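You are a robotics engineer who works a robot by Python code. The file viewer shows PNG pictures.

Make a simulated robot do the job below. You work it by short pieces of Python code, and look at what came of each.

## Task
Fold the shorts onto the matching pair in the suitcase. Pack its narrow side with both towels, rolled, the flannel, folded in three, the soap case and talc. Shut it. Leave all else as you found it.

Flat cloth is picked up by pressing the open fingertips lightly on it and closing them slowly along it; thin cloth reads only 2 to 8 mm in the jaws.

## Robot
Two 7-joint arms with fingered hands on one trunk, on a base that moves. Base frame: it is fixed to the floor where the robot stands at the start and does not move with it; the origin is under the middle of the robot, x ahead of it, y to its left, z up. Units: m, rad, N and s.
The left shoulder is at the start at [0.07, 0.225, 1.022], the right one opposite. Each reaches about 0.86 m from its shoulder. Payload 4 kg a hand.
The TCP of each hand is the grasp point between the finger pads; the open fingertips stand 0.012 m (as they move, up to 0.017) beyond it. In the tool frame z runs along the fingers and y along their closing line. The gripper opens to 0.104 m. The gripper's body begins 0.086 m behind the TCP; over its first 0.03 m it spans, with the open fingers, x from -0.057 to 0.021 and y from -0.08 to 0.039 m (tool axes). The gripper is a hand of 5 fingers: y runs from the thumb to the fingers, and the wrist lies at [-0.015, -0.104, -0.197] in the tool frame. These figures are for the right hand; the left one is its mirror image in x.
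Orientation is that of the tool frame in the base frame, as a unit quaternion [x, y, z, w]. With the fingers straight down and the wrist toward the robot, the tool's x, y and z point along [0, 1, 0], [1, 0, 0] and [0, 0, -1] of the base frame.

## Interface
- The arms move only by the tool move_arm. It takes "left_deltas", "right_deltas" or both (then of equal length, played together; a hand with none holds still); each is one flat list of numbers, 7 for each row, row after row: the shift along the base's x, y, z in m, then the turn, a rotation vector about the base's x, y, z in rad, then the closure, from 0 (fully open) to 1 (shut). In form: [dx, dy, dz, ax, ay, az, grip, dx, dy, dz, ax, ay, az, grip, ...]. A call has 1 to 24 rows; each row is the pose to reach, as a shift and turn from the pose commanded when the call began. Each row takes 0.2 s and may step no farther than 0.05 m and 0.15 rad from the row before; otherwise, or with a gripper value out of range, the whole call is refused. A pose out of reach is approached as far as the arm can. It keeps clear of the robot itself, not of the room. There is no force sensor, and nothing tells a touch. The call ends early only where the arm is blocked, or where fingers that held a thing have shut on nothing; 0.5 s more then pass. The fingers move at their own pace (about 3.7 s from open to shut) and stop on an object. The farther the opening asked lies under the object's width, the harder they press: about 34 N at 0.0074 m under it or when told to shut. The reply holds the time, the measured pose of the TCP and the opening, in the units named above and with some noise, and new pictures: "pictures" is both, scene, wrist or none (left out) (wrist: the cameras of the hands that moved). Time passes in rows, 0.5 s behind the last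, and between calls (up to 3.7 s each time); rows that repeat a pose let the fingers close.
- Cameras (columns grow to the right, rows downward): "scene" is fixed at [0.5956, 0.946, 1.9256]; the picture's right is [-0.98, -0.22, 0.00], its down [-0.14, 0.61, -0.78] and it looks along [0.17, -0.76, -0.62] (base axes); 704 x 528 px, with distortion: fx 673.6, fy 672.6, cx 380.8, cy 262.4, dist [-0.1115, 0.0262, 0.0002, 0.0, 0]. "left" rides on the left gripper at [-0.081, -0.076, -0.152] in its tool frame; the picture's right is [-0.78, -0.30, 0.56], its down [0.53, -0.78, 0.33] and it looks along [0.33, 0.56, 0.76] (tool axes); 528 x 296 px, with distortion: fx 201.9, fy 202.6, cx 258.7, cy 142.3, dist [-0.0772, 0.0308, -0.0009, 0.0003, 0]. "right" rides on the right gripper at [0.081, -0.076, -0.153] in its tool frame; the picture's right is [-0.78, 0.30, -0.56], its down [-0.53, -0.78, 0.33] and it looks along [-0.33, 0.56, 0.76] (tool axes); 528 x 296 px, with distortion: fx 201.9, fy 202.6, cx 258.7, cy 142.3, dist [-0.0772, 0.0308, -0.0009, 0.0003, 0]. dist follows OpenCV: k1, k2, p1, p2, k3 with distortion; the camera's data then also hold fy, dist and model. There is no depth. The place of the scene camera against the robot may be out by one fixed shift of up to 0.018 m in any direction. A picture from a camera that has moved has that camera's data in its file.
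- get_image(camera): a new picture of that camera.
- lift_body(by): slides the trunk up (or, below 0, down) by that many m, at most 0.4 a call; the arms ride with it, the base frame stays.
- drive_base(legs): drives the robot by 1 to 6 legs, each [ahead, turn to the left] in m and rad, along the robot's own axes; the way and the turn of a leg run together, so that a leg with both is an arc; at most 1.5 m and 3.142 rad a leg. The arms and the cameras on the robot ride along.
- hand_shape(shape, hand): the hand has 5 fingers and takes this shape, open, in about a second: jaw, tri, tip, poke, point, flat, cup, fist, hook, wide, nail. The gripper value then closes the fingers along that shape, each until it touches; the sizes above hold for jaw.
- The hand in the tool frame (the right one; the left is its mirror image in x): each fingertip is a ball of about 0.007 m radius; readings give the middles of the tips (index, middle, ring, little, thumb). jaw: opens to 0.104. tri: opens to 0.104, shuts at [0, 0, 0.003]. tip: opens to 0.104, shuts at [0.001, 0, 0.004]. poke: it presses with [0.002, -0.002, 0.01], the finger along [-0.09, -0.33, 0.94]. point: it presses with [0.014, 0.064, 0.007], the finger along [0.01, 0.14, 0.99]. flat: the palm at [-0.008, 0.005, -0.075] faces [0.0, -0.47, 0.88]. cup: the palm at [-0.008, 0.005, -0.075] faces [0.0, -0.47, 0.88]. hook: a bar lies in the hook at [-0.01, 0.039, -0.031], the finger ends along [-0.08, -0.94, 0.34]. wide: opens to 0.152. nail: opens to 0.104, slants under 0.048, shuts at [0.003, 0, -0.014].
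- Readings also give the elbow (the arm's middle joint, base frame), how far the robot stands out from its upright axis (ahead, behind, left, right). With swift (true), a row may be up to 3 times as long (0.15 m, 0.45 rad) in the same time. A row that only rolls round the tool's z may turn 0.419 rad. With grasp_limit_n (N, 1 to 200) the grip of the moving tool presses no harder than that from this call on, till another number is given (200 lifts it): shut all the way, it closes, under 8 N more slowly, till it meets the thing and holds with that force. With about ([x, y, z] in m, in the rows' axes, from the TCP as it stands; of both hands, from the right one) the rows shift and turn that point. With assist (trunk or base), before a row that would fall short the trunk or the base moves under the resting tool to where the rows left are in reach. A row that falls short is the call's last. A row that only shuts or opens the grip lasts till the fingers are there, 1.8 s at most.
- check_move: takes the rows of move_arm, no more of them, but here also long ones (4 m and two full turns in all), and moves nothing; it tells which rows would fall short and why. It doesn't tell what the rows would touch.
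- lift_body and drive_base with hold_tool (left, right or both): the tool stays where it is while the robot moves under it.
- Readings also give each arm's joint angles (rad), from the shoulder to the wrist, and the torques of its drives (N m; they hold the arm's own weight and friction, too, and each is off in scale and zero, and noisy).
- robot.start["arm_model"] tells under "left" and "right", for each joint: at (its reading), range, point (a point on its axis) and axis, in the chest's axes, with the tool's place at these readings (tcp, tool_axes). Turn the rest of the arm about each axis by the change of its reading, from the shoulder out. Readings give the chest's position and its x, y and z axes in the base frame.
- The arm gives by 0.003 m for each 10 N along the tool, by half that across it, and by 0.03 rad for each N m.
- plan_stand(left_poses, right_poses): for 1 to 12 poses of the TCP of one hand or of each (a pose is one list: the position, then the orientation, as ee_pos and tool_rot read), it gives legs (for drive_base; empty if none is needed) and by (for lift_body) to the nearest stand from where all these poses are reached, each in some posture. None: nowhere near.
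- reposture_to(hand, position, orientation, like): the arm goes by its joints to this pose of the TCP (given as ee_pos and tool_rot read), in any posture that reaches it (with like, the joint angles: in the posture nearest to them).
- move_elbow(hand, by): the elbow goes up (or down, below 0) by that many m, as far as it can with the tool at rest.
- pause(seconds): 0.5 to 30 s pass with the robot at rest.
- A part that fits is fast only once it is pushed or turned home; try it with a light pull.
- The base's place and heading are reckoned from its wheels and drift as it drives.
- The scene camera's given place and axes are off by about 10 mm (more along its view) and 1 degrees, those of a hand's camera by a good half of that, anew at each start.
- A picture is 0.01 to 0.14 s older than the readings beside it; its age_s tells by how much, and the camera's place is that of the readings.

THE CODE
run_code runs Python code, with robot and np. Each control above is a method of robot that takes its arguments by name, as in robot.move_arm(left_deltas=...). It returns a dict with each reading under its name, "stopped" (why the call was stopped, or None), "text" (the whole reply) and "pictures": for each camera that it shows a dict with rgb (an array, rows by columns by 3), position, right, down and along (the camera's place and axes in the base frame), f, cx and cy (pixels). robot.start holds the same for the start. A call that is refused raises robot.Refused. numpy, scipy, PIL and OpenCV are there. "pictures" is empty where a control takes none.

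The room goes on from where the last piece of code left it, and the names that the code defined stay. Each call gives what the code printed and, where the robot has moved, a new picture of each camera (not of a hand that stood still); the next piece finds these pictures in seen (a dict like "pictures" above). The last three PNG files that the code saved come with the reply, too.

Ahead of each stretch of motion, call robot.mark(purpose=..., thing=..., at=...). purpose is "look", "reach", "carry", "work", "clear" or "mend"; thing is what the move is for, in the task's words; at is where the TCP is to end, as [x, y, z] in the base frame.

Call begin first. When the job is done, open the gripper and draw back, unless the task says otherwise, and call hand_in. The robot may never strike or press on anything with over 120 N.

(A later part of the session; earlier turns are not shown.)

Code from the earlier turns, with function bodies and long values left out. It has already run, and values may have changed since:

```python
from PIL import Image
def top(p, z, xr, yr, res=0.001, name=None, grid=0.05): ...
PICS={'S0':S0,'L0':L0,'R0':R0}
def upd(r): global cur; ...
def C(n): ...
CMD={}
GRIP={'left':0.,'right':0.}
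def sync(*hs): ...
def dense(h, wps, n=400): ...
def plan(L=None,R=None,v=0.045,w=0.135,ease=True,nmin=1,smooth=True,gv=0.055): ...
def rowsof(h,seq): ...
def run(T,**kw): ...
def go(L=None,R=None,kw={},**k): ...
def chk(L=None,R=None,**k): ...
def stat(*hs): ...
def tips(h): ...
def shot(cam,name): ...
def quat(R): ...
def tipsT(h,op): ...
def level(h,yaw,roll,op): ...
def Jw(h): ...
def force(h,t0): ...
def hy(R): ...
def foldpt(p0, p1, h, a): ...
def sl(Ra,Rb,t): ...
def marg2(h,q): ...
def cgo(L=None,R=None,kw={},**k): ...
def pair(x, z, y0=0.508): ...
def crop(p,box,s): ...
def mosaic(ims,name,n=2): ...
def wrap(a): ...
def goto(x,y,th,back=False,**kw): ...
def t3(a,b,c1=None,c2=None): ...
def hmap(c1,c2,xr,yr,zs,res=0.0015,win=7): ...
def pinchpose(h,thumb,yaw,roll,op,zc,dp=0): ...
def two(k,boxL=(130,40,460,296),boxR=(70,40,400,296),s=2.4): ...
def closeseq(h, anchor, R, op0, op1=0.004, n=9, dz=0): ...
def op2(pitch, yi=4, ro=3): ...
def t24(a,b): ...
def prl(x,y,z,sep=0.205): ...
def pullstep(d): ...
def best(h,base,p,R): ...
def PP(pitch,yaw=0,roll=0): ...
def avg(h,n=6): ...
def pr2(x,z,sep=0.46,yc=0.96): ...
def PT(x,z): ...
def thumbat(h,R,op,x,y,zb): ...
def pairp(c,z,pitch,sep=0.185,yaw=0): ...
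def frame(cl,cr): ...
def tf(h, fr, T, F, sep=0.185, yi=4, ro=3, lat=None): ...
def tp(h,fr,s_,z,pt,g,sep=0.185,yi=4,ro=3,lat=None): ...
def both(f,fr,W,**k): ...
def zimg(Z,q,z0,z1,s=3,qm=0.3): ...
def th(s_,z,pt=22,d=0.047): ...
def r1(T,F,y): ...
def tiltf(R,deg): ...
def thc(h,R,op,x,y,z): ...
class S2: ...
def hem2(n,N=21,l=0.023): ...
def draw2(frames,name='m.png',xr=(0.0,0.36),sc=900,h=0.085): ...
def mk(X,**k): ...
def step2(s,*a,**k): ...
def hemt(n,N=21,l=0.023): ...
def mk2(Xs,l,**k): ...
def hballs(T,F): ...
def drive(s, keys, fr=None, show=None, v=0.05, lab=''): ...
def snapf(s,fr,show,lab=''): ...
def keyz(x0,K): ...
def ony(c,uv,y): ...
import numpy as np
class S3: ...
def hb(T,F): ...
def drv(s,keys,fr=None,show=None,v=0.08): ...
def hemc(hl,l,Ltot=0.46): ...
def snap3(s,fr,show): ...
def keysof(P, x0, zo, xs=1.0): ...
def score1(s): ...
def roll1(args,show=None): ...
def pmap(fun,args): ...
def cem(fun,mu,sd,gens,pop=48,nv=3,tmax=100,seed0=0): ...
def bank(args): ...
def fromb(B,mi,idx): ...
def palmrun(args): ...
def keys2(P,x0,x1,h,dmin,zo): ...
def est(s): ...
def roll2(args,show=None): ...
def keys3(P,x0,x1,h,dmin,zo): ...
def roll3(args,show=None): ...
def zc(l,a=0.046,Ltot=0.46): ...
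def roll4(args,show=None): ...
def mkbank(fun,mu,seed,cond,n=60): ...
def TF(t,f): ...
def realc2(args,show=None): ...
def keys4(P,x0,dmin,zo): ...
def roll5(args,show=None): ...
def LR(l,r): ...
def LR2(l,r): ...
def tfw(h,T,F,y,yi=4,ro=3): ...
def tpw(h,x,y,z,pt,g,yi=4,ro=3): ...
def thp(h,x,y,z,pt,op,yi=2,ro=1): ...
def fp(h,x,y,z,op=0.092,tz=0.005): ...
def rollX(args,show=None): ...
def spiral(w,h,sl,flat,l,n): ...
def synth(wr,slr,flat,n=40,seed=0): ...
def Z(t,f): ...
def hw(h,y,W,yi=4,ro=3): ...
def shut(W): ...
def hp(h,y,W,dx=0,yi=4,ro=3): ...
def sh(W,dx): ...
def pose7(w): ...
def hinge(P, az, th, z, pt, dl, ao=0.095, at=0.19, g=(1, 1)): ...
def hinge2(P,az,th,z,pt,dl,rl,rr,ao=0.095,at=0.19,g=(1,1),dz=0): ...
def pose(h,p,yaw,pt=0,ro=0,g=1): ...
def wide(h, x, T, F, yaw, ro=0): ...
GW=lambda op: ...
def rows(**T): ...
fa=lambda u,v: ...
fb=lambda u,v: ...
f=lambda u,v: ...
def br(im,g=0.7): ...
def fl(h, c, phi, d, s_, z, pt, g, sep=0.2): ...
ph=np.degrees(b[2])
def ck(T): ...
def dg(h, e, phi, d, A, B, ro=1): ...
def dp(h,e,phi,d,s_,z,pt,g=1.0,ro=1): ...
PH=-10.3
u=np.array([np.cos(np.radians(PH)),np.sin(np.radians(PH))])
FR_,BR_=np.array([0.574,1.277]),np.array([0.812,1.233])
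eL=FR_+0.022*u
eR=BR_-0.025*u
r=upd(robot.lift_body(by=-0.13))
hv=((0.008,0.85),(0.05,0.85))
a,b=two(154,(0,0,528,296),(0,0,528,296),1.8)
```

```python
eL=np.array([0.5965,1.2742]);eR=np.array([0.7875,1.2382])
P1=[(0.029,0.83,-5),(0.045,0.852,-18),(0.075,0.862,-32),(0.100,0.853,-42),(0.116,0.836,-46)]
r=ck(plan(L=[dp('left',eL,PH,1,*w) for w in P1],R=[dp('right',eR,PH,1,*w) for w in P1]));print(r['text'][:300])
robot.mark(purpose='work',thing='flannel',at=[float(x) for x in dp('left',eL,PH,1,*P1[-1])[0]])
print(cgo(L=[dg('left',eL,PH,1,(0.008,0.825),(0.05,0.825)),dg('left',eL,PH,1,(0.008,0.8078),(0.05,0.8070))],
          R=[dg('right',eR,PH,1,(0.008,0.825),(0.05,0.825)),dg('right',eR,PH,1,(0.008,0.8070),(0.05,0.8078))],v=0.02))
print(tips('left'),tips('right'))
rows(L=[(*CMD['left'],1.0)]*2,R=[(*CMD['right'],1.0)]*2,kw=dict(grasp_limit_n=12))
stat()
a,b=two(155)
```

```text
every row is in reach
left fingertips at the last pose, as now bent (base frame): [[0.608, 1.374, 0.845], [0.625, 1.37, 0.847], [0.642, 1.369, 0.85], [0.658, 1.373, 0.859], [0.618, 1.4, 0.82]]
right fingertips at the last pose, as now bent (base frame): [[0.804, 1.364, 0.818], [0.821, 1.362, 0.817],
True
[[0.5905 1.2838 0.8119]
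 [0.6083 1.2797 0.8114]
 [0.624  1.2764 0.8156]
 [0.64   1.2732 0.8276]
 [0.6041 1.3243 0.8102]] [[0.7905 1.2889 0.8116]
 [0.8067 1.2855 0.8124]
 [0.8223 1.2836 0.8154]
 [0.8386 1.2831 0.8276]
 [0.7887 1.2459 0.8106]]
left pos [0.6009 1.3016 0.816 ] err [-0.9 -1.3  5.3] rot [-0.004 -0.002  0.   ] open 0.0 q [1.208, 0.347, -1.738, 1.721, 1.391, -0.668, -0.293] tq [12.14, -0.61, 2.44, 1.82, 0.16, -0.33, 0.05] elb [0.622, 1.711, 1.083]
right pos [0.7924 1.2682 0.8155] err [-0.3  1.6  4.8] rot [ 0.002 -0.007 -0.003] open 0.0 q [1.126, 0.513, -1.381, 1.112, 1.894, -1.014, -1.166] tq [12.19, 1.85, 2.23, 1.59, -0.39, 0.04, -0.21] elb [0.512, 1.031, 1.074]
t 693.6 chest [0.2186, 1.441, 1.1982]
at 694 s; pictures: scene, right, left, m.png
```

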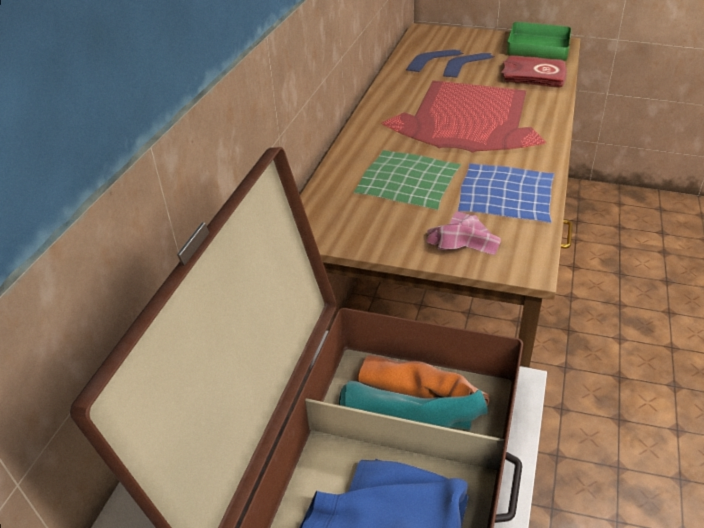

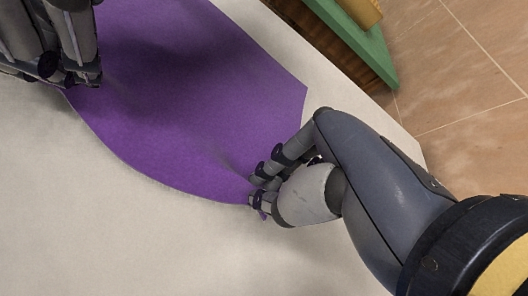

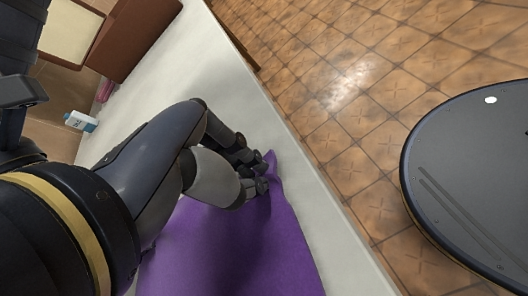

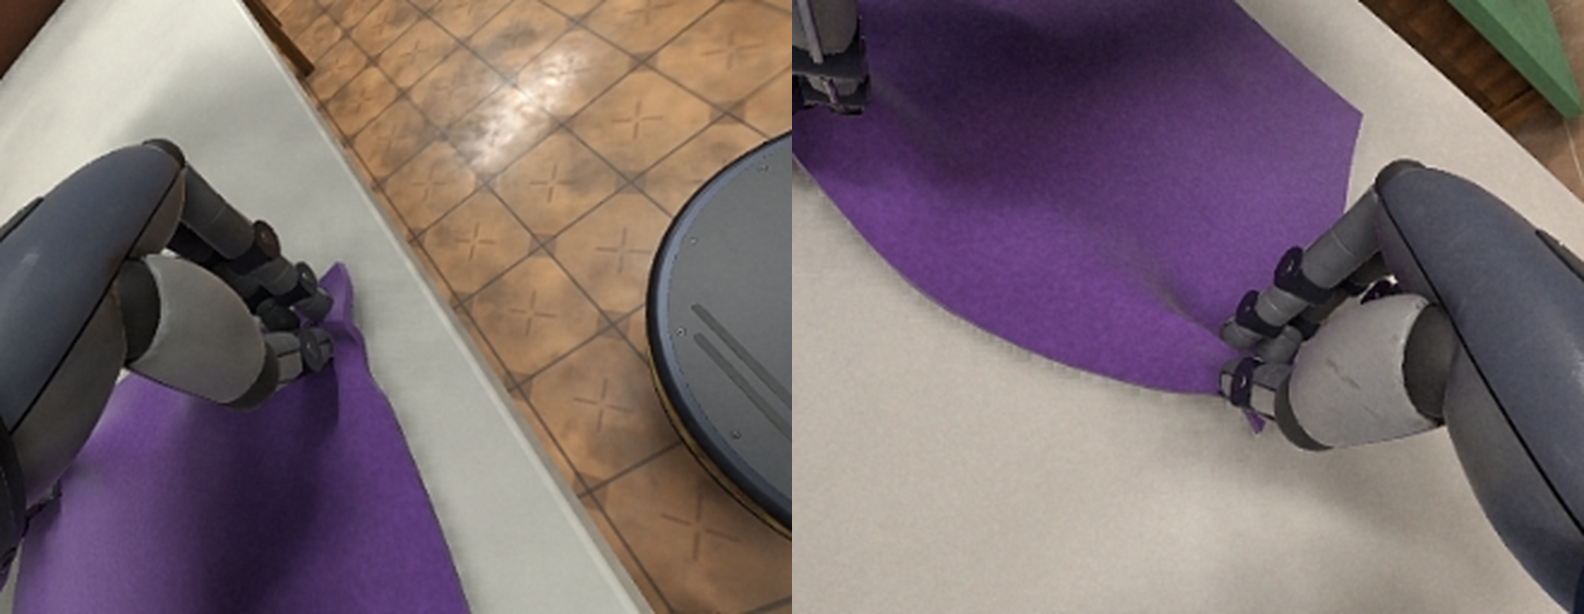

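```python
for k in (76,77,92,93): s_=PICS[f'L{k}']['state'];print(k,s_['left_opening'],s_['right_opening'])
print(cgo(L=[dp('left',eL,PH,1,*w) for w in [(0.029,0.83,-5),(0.040,0.846,-15)]],R=[dp('right',eR,PH,1,*w) for w in [(0.029,0.83,-5),(0.040,0.846,-15)]],v=0.014,w=0.1))
stat()
a,b=two(156)
mosaic([top(a,0.803,(0.52,0.90),(1.18,1.56),0.0005,None,0.02),top(b,0.803,(0.52,0.90),(1.18,1.56),0.0005,None,0.02)],'t.png')
```

```text
76 0.0091 0.0074
77 0.0091 0.0066
92 0.0146 0.0142
93 0.0115 0.0106
True
left pos [0.6034 1.3133 0.8449] err [-0.3 -0.3 -1.1] rot [ 0.002  0.001 -0.002] open 0.0 q [1.152, 0.497, -1.665, 1.803, 1.583, -0.536, -0.541] tq [16.31, -1.3, 7.53, 2.92, 0.49, 0.68, 0.25] elb [0.606, 1.76, 1.075]
right pos [0.7946 1.2775 0.8454] err [-0.1 -0.1 -0.6] rot [-0.002 -0.001 -0.002] open 0.0 q [1.325, 0.405, -1.574, 1.154, 1.696, -1.127, -0.834] tq [16.64, -0.52, 4.75, 2.28, 0.52, 0.39, -0.11] elb [0.547, 1.06, 1.123]
t 695.3 chest [0.2208, 1.4398, 1.1986]
at 695 s; pictures: scene, right, left, m.png, t.png
```

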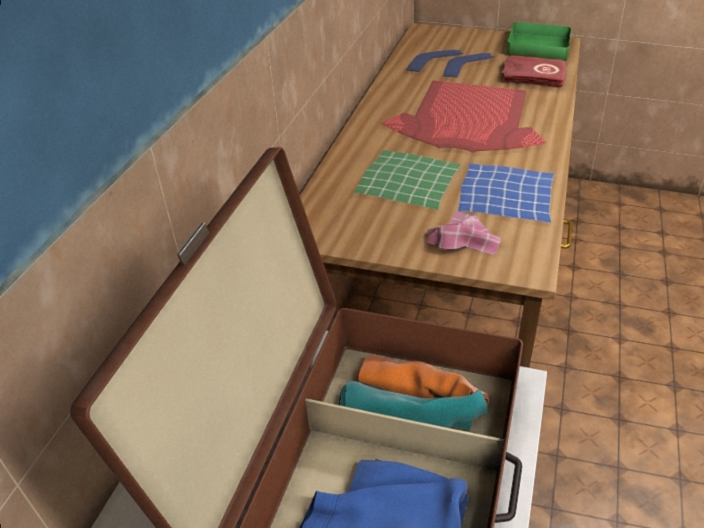

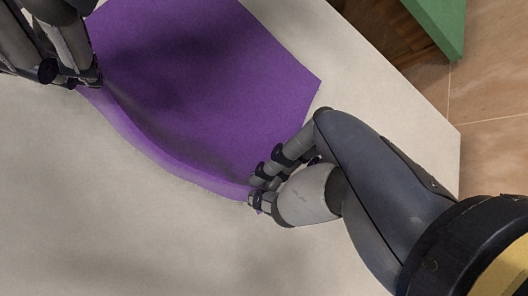

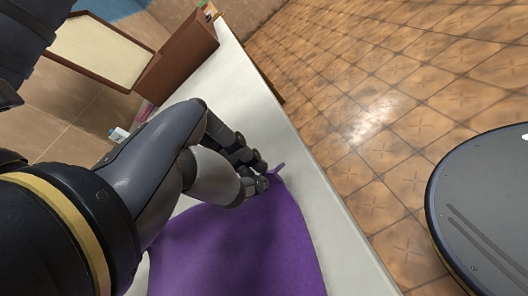

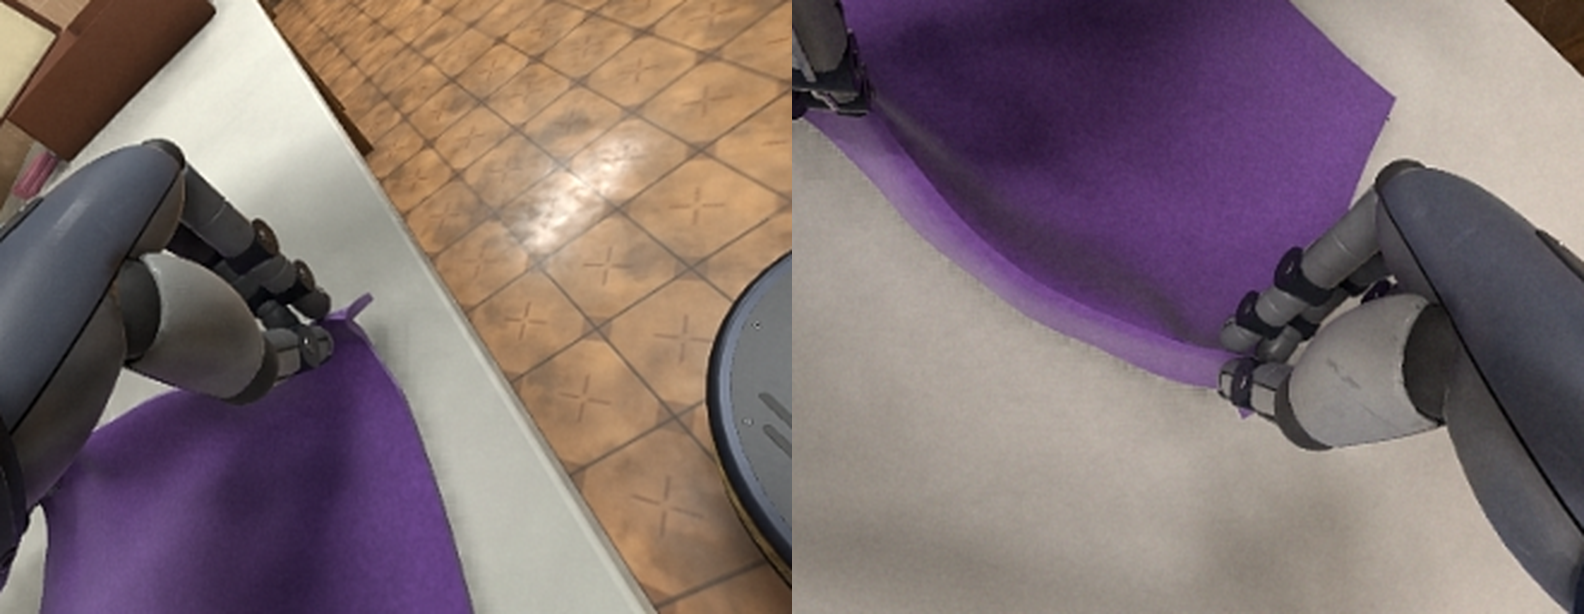

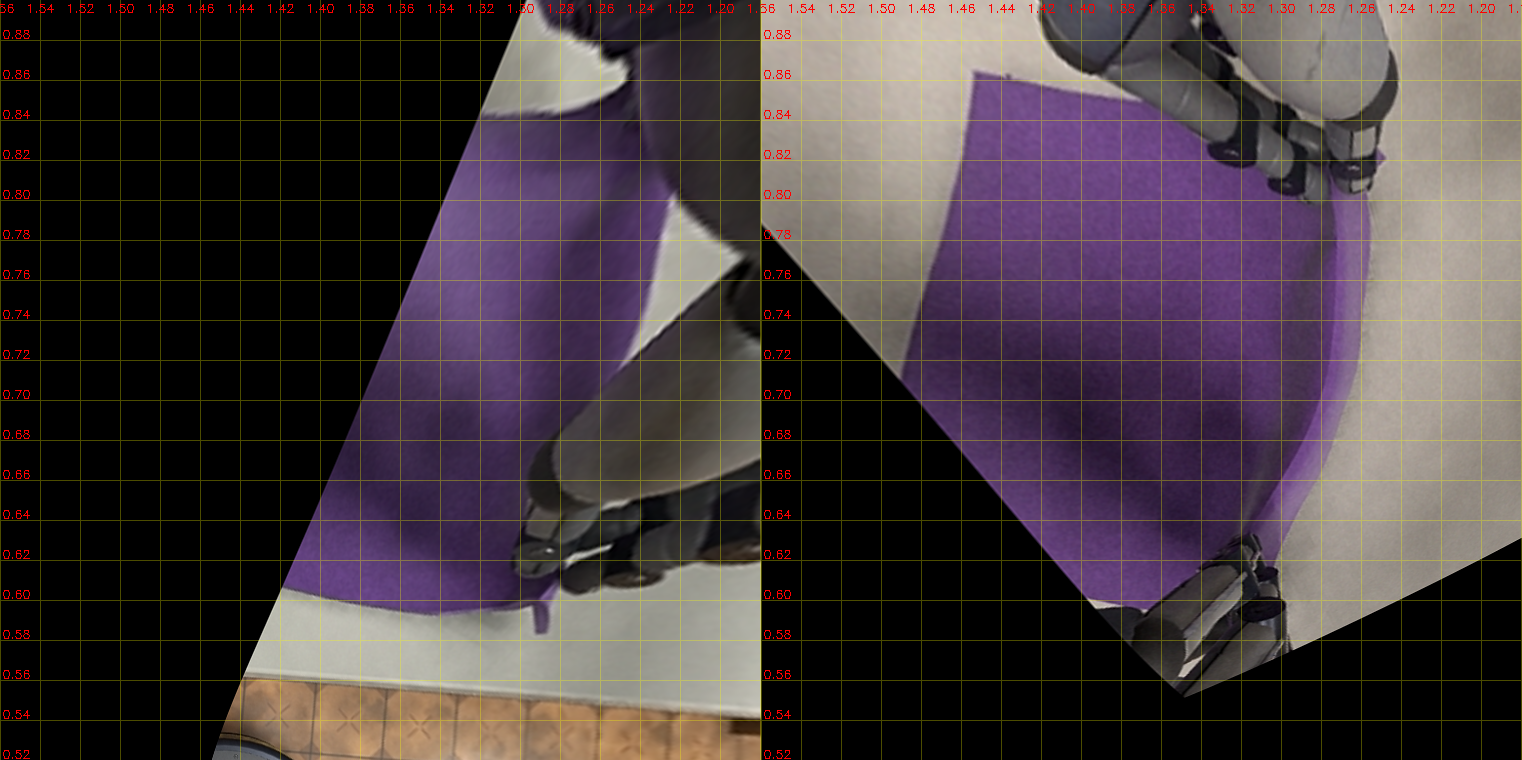

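```python
eL2=eL-0.003*u;eR2=eR+0.004*u
P1=[(0.060,0.850,-30),(0.078,0.843,-41),(0.090,0.830,-46)]
robot.mark(purpose='work',thing='flannel',at=[float(x) for x in dp('left',eL2,PH,1,*P1[-1])[0]])
print(cgo(L=[dp('left',eL2,PH,1,*w) for w in P1],R=[dp('right',eR2,PH,1,*w) for w in P1],v=0.014,w=0.1))
stat()
a,b=two(157)
def tv(a,b,z=0.805,yr=(1.22,1.52),xr=(0.54,0.90)): mosaic([br(top(a,z,xr,yr,0.0004,None,0.02)),br(top(b,z,xr,yr,0.0004,None,0.02))],'t.png')
tv(a,b)
```

```text
True
left pos [0.6094 1.3632 0.8297] err [-0.2 -0.1 -0.3] rot [ 0.     0.001 -0.003] open 0.0 q [0.518, 0.621, -1.073, 1.614, 2.334, -0.785, -1.688] tq [10.93, 0.83, 5.95, 4.41, 1.13, -0.1, 0.18] elb [0.485, 1.813, 0.961]
right pos [0.8072 1.3264 0.8289] err [-0.3  0.4 -1.1] rot [-0.003  0.     0.   ] open 0.0 q [1.337, -0.14, -1.723, 0.585, 1.436, -1.438, -0.738] tq [17.94, -2.29, 2.33, 1.15, -0.14, -0.24, -0.01] elb [0.582, 1.234, 1.12]
t 697.2 chest [0.2207, 1.4402, 1.1981]
at 697 s; pictures: scene, right, left, m.png, t.png
```

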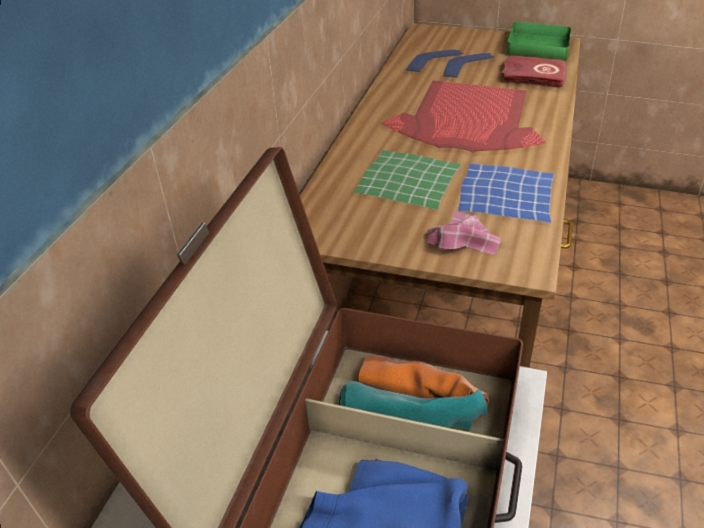

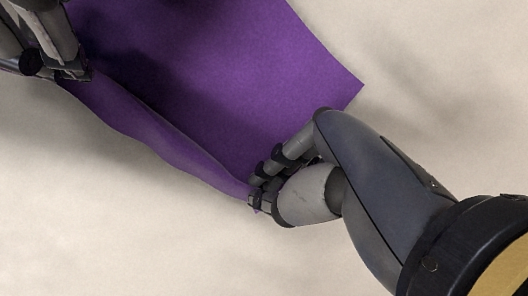

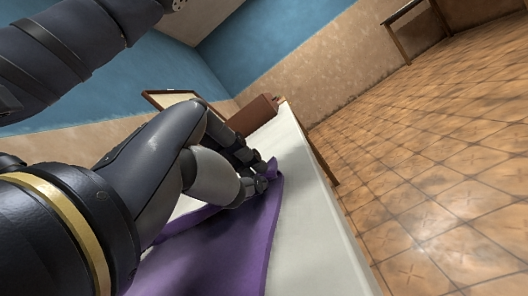

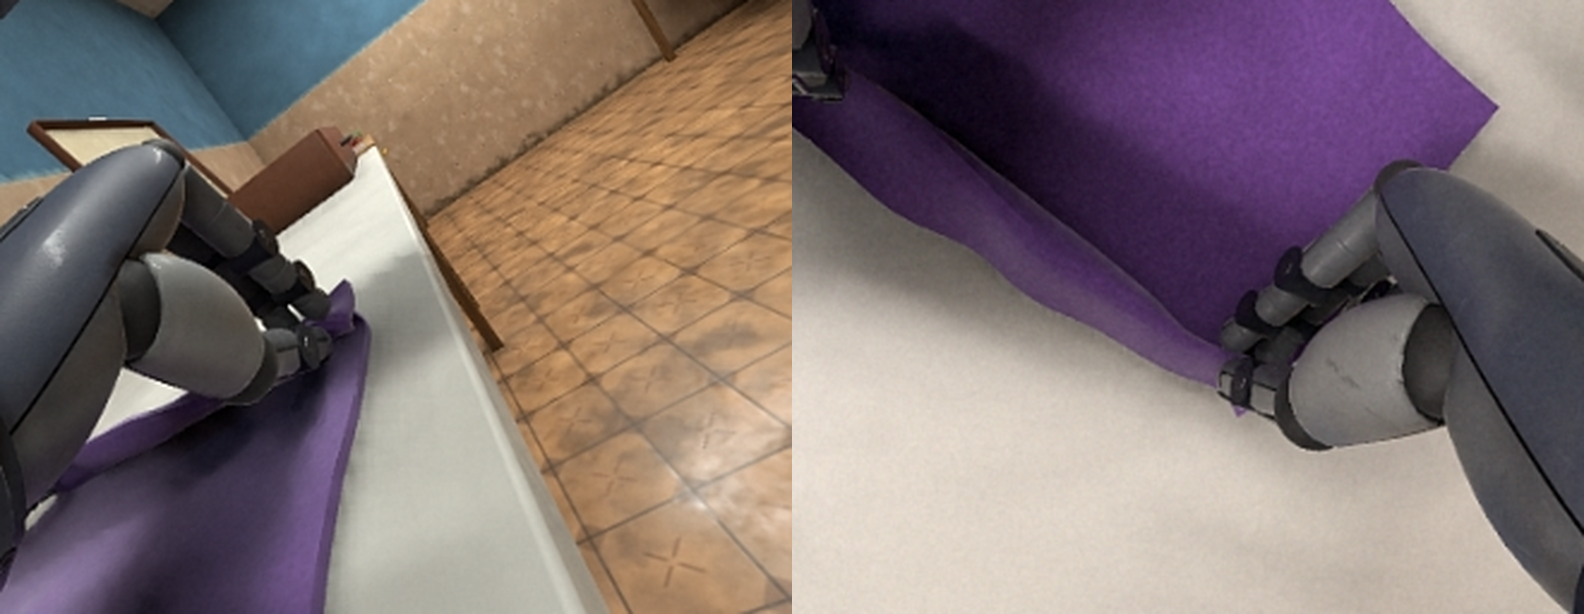

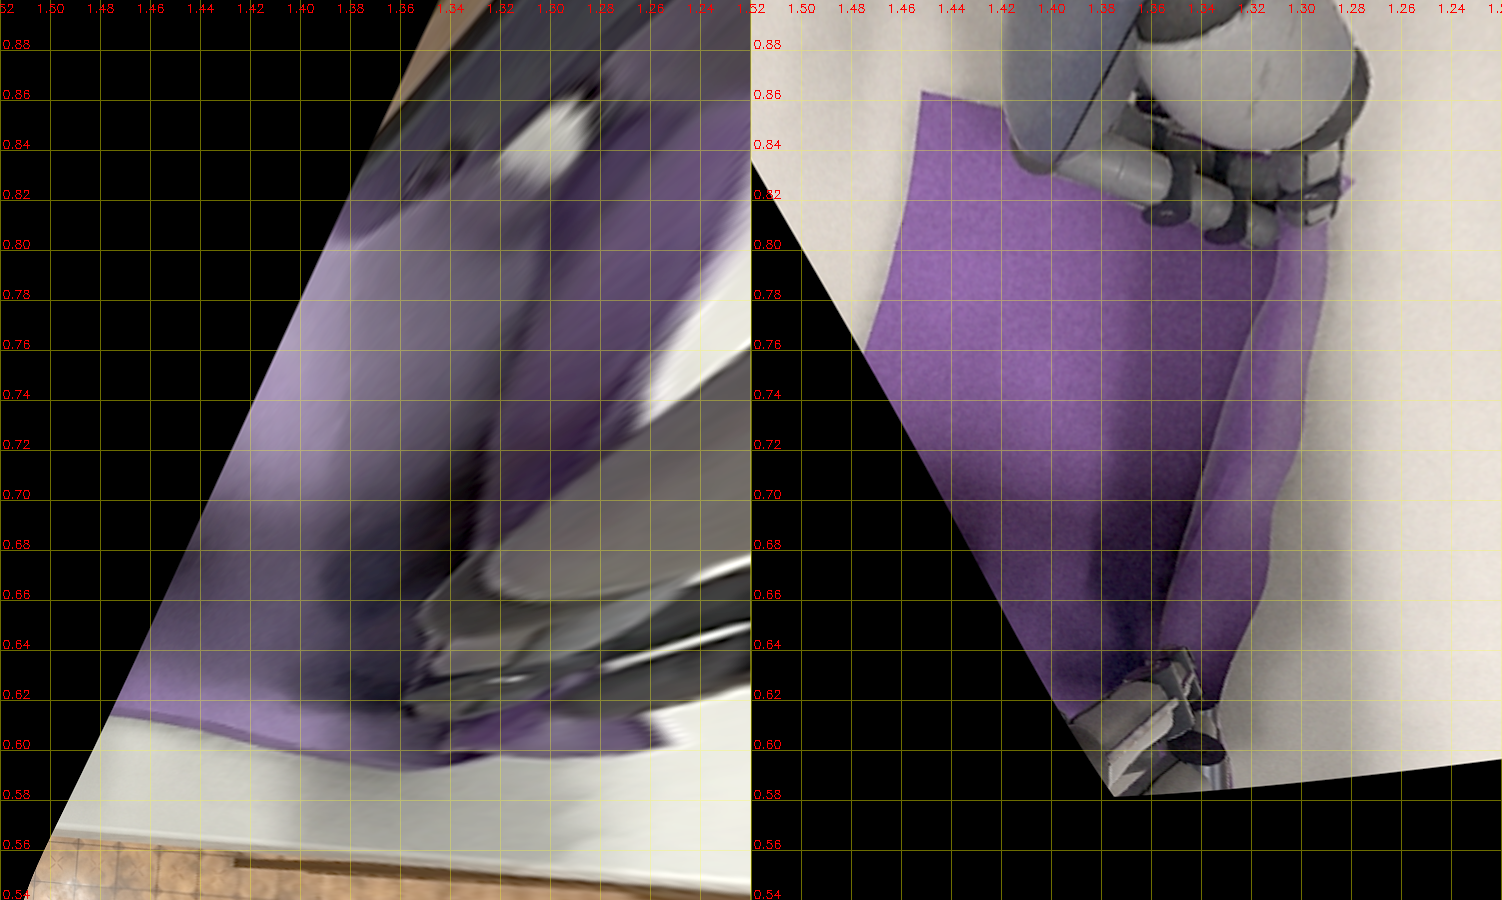

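```python
W=[((0.074,0.844),(0.096,0.8215)),((0.054,0.864),(0.098,0.821))]
print(cgo(L=[dg('left',eL2,PH,1,*w) for w in W],R=[dg('right',eR2,PH,1,*w) for w in W],v=0.02,gv=0.07))
a,b=two(158);tv(a,b)
```

```text
True
at 699 s; pictures: scene, right, left, m.png, t.png
```

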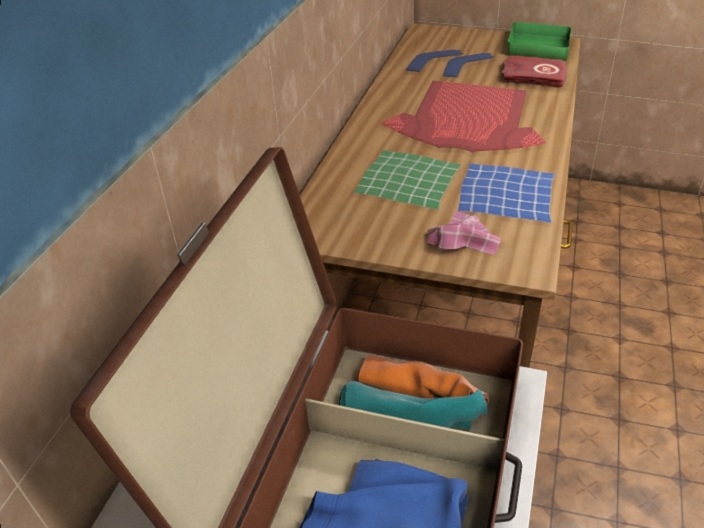

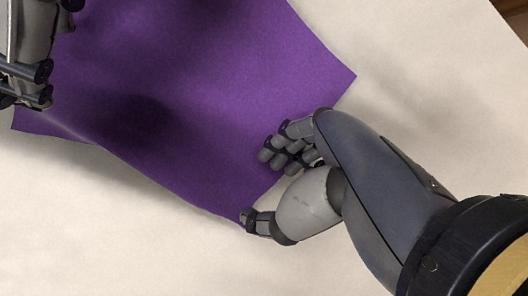

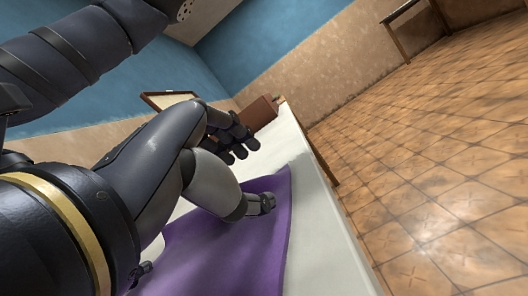

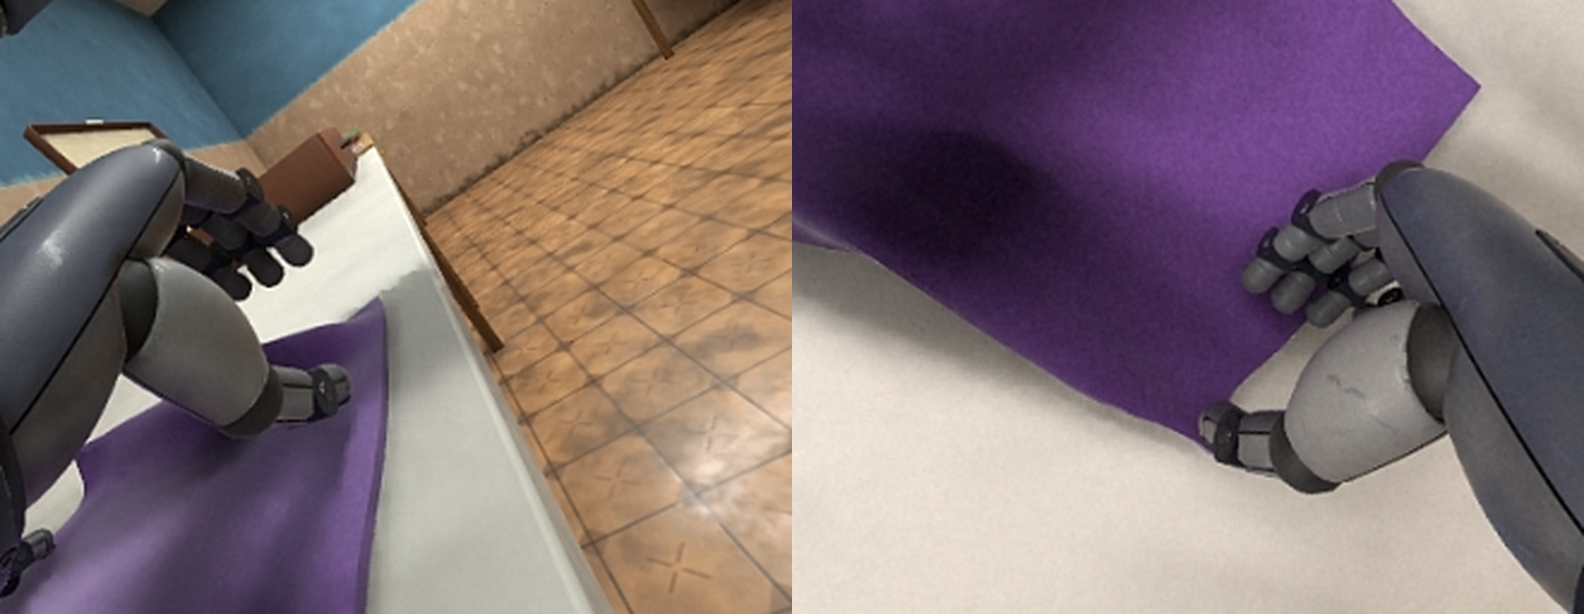

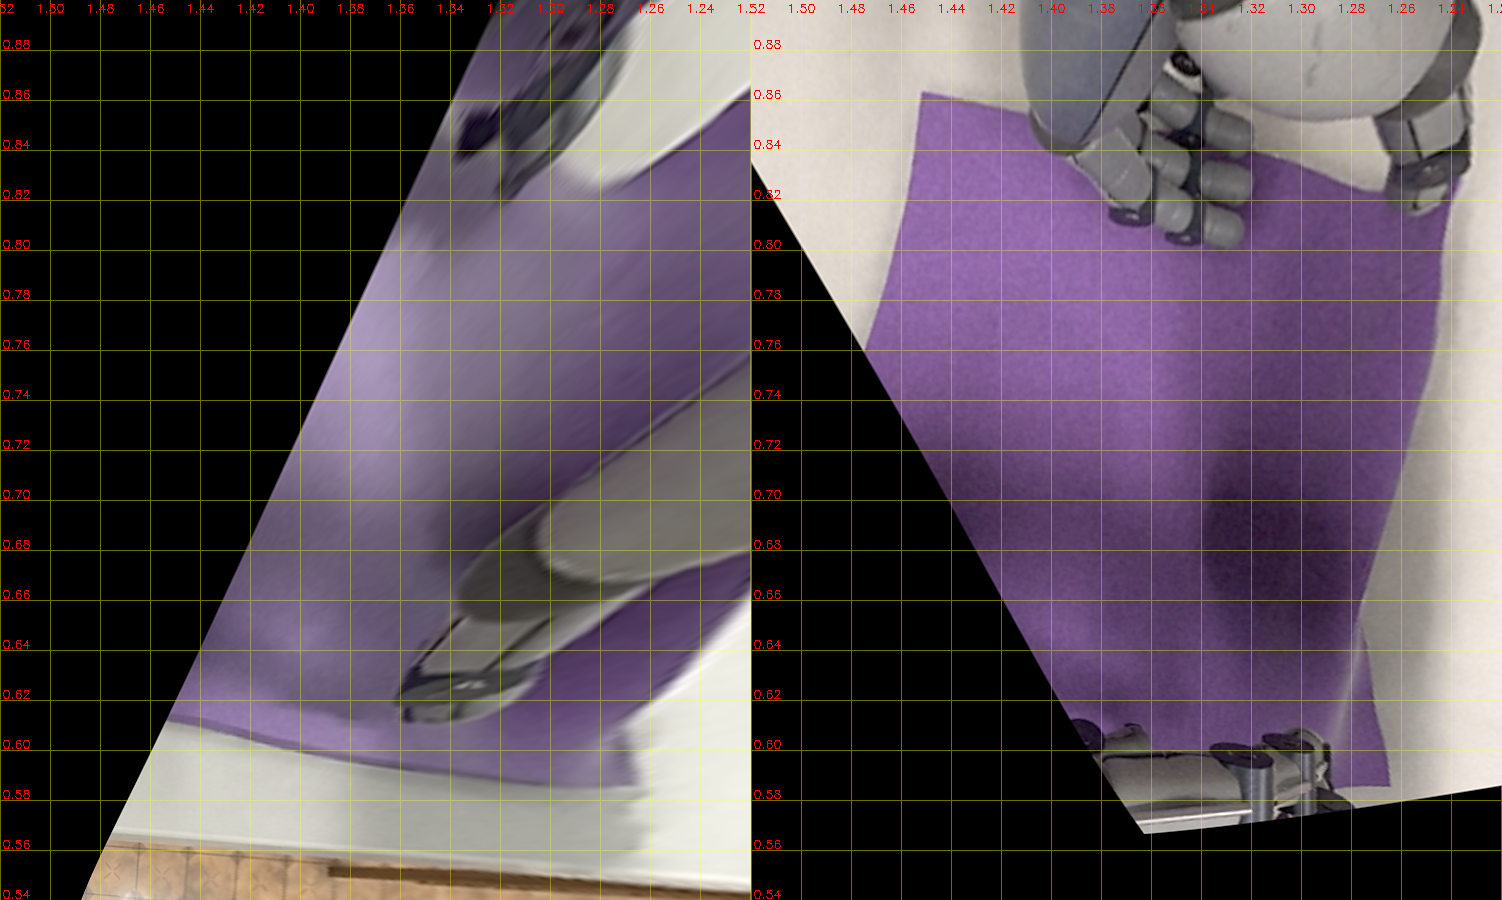

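```python
mosaic([br(crop(C('R158'),(0,60,300,260),5),0.55)],'m.png',1)
mosaic([br(crop(C('L158'),(130,140,330,296),6),0.55)],'t.png',1)
print(tips('left').round(3),tips('right').round(3),C('L158')['position'],C('R158')['position'])
```

```text
[[0.597 1.329 0.863]
 [0.613 1.327 0.863]
 [0.63  1.326 0.866]
 [0.647 1.329 0.876]
 [0.611 1.371 0.82 ]] [[0.804 1.335 0.82 ]
 [0.82  1.331 0.82 ]
 [0.837 1.331 0.823]
 [0.854 1.338 0.829]
 [0.801 1.291 0.863]] [0.5578 1.5402 0.8928] [0.7372 1.3791 1.0088]
at 699 s; pictures: m.png, t.png
```

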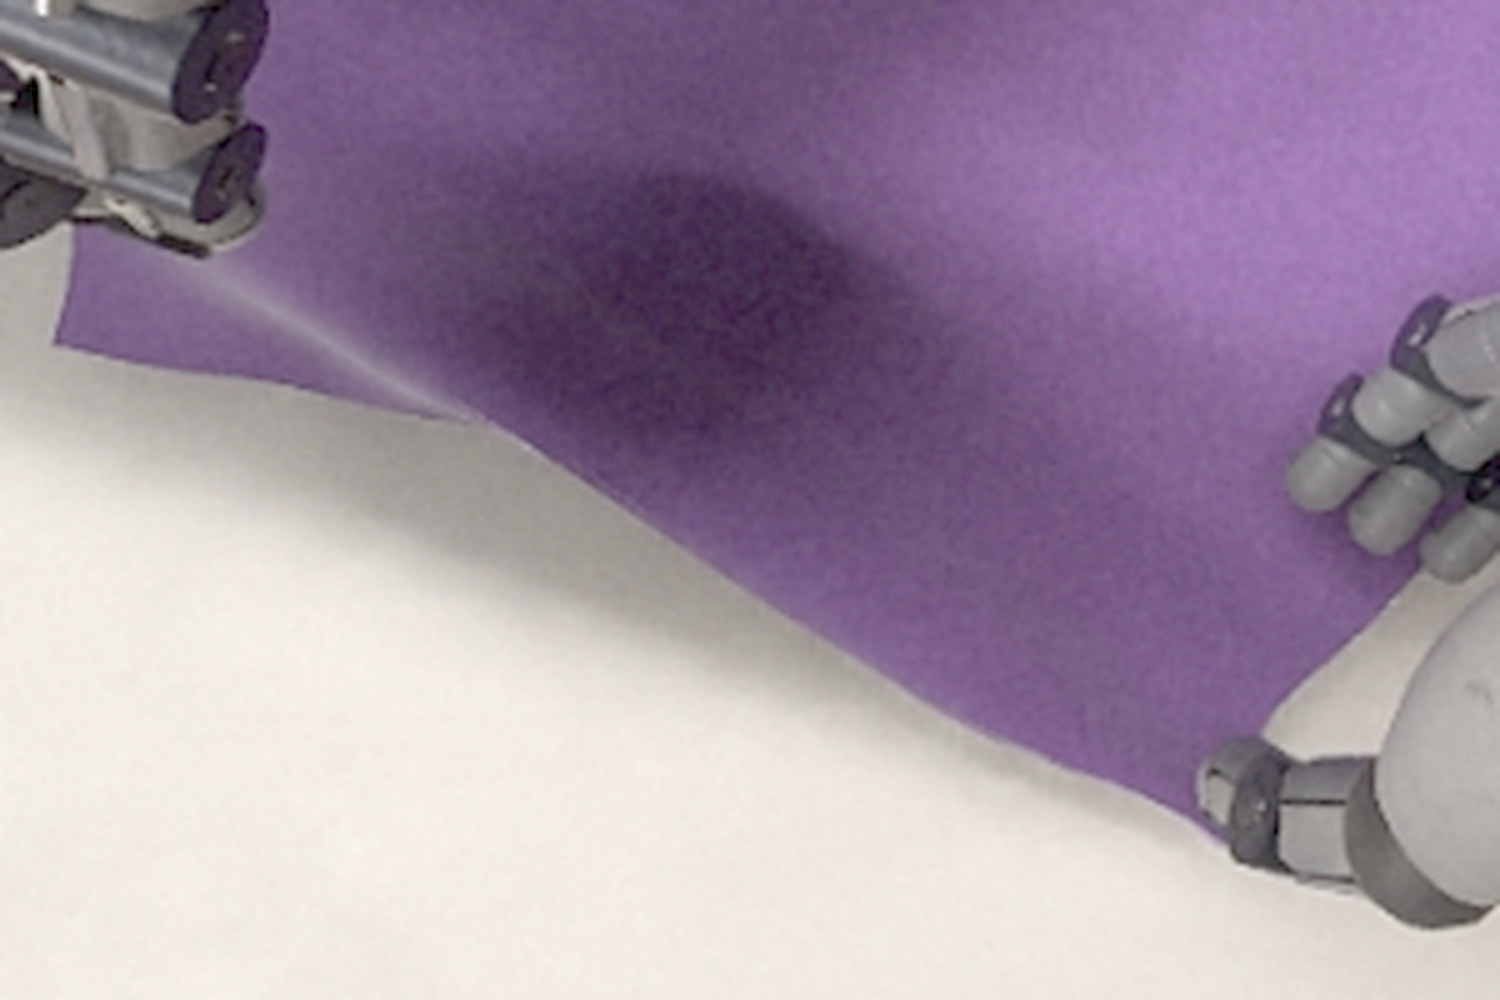

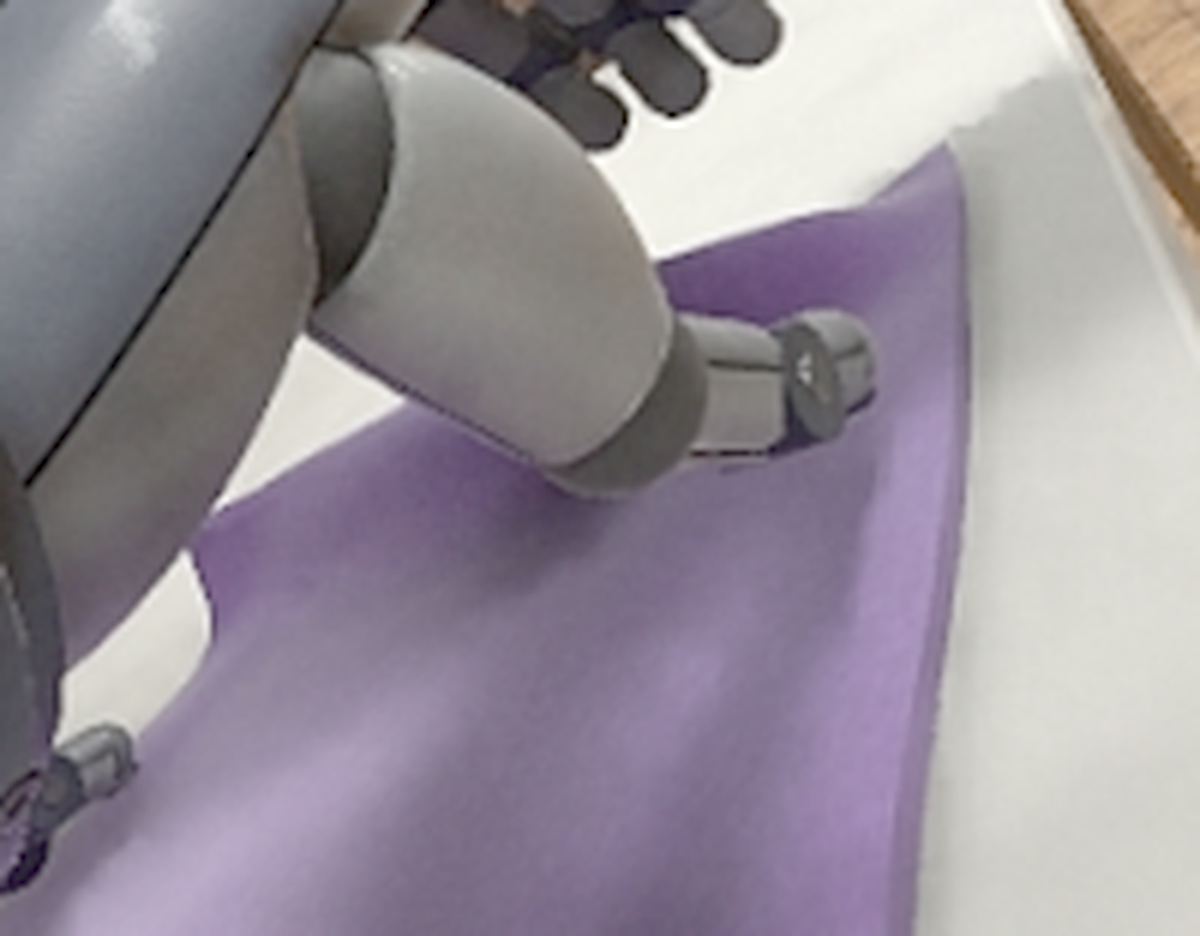

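```python
eL3=eL+0.004*u;eR3=eR+0.003*u
robot.mark(purpose='mend',thing='flannel',at=[float(x) for x in dp('left',eL3,PH,1,0.056,0.811,0)[0]])
W=[((0.035,0.836),(0.077,0.836))]
print(cgo(L=[dg('left',eL3,PH,1,*w) for w in W],R=[dg('right',eR3,PH,1,*w) for w in W],v=0.02,gv=0.07))
a,b=two(159,(130,60,460,296),(0,0,400,296),2.2);tv(a,b,0.803,(1.18,1.52))
print(tips('left').round(3),tips('right').round(3))
```

```text
True
[[0.601 1.311 0.835]
 [0.618 1.305 0.835]
 [0.635 1.302 0.838]
 [0.649 1.298 0.85 ]
 [0.614 1.348 0.834]] [[0.798 1.312 0.835]
 [0.816 1.313 0.835]
 [0.831 1.31  0.84 ]
 [0.847 1.308 0.85 ]
 [0.797 1.274 0.835]]
at 701 s; pictures: scene, right, left, m.png, t.png
```

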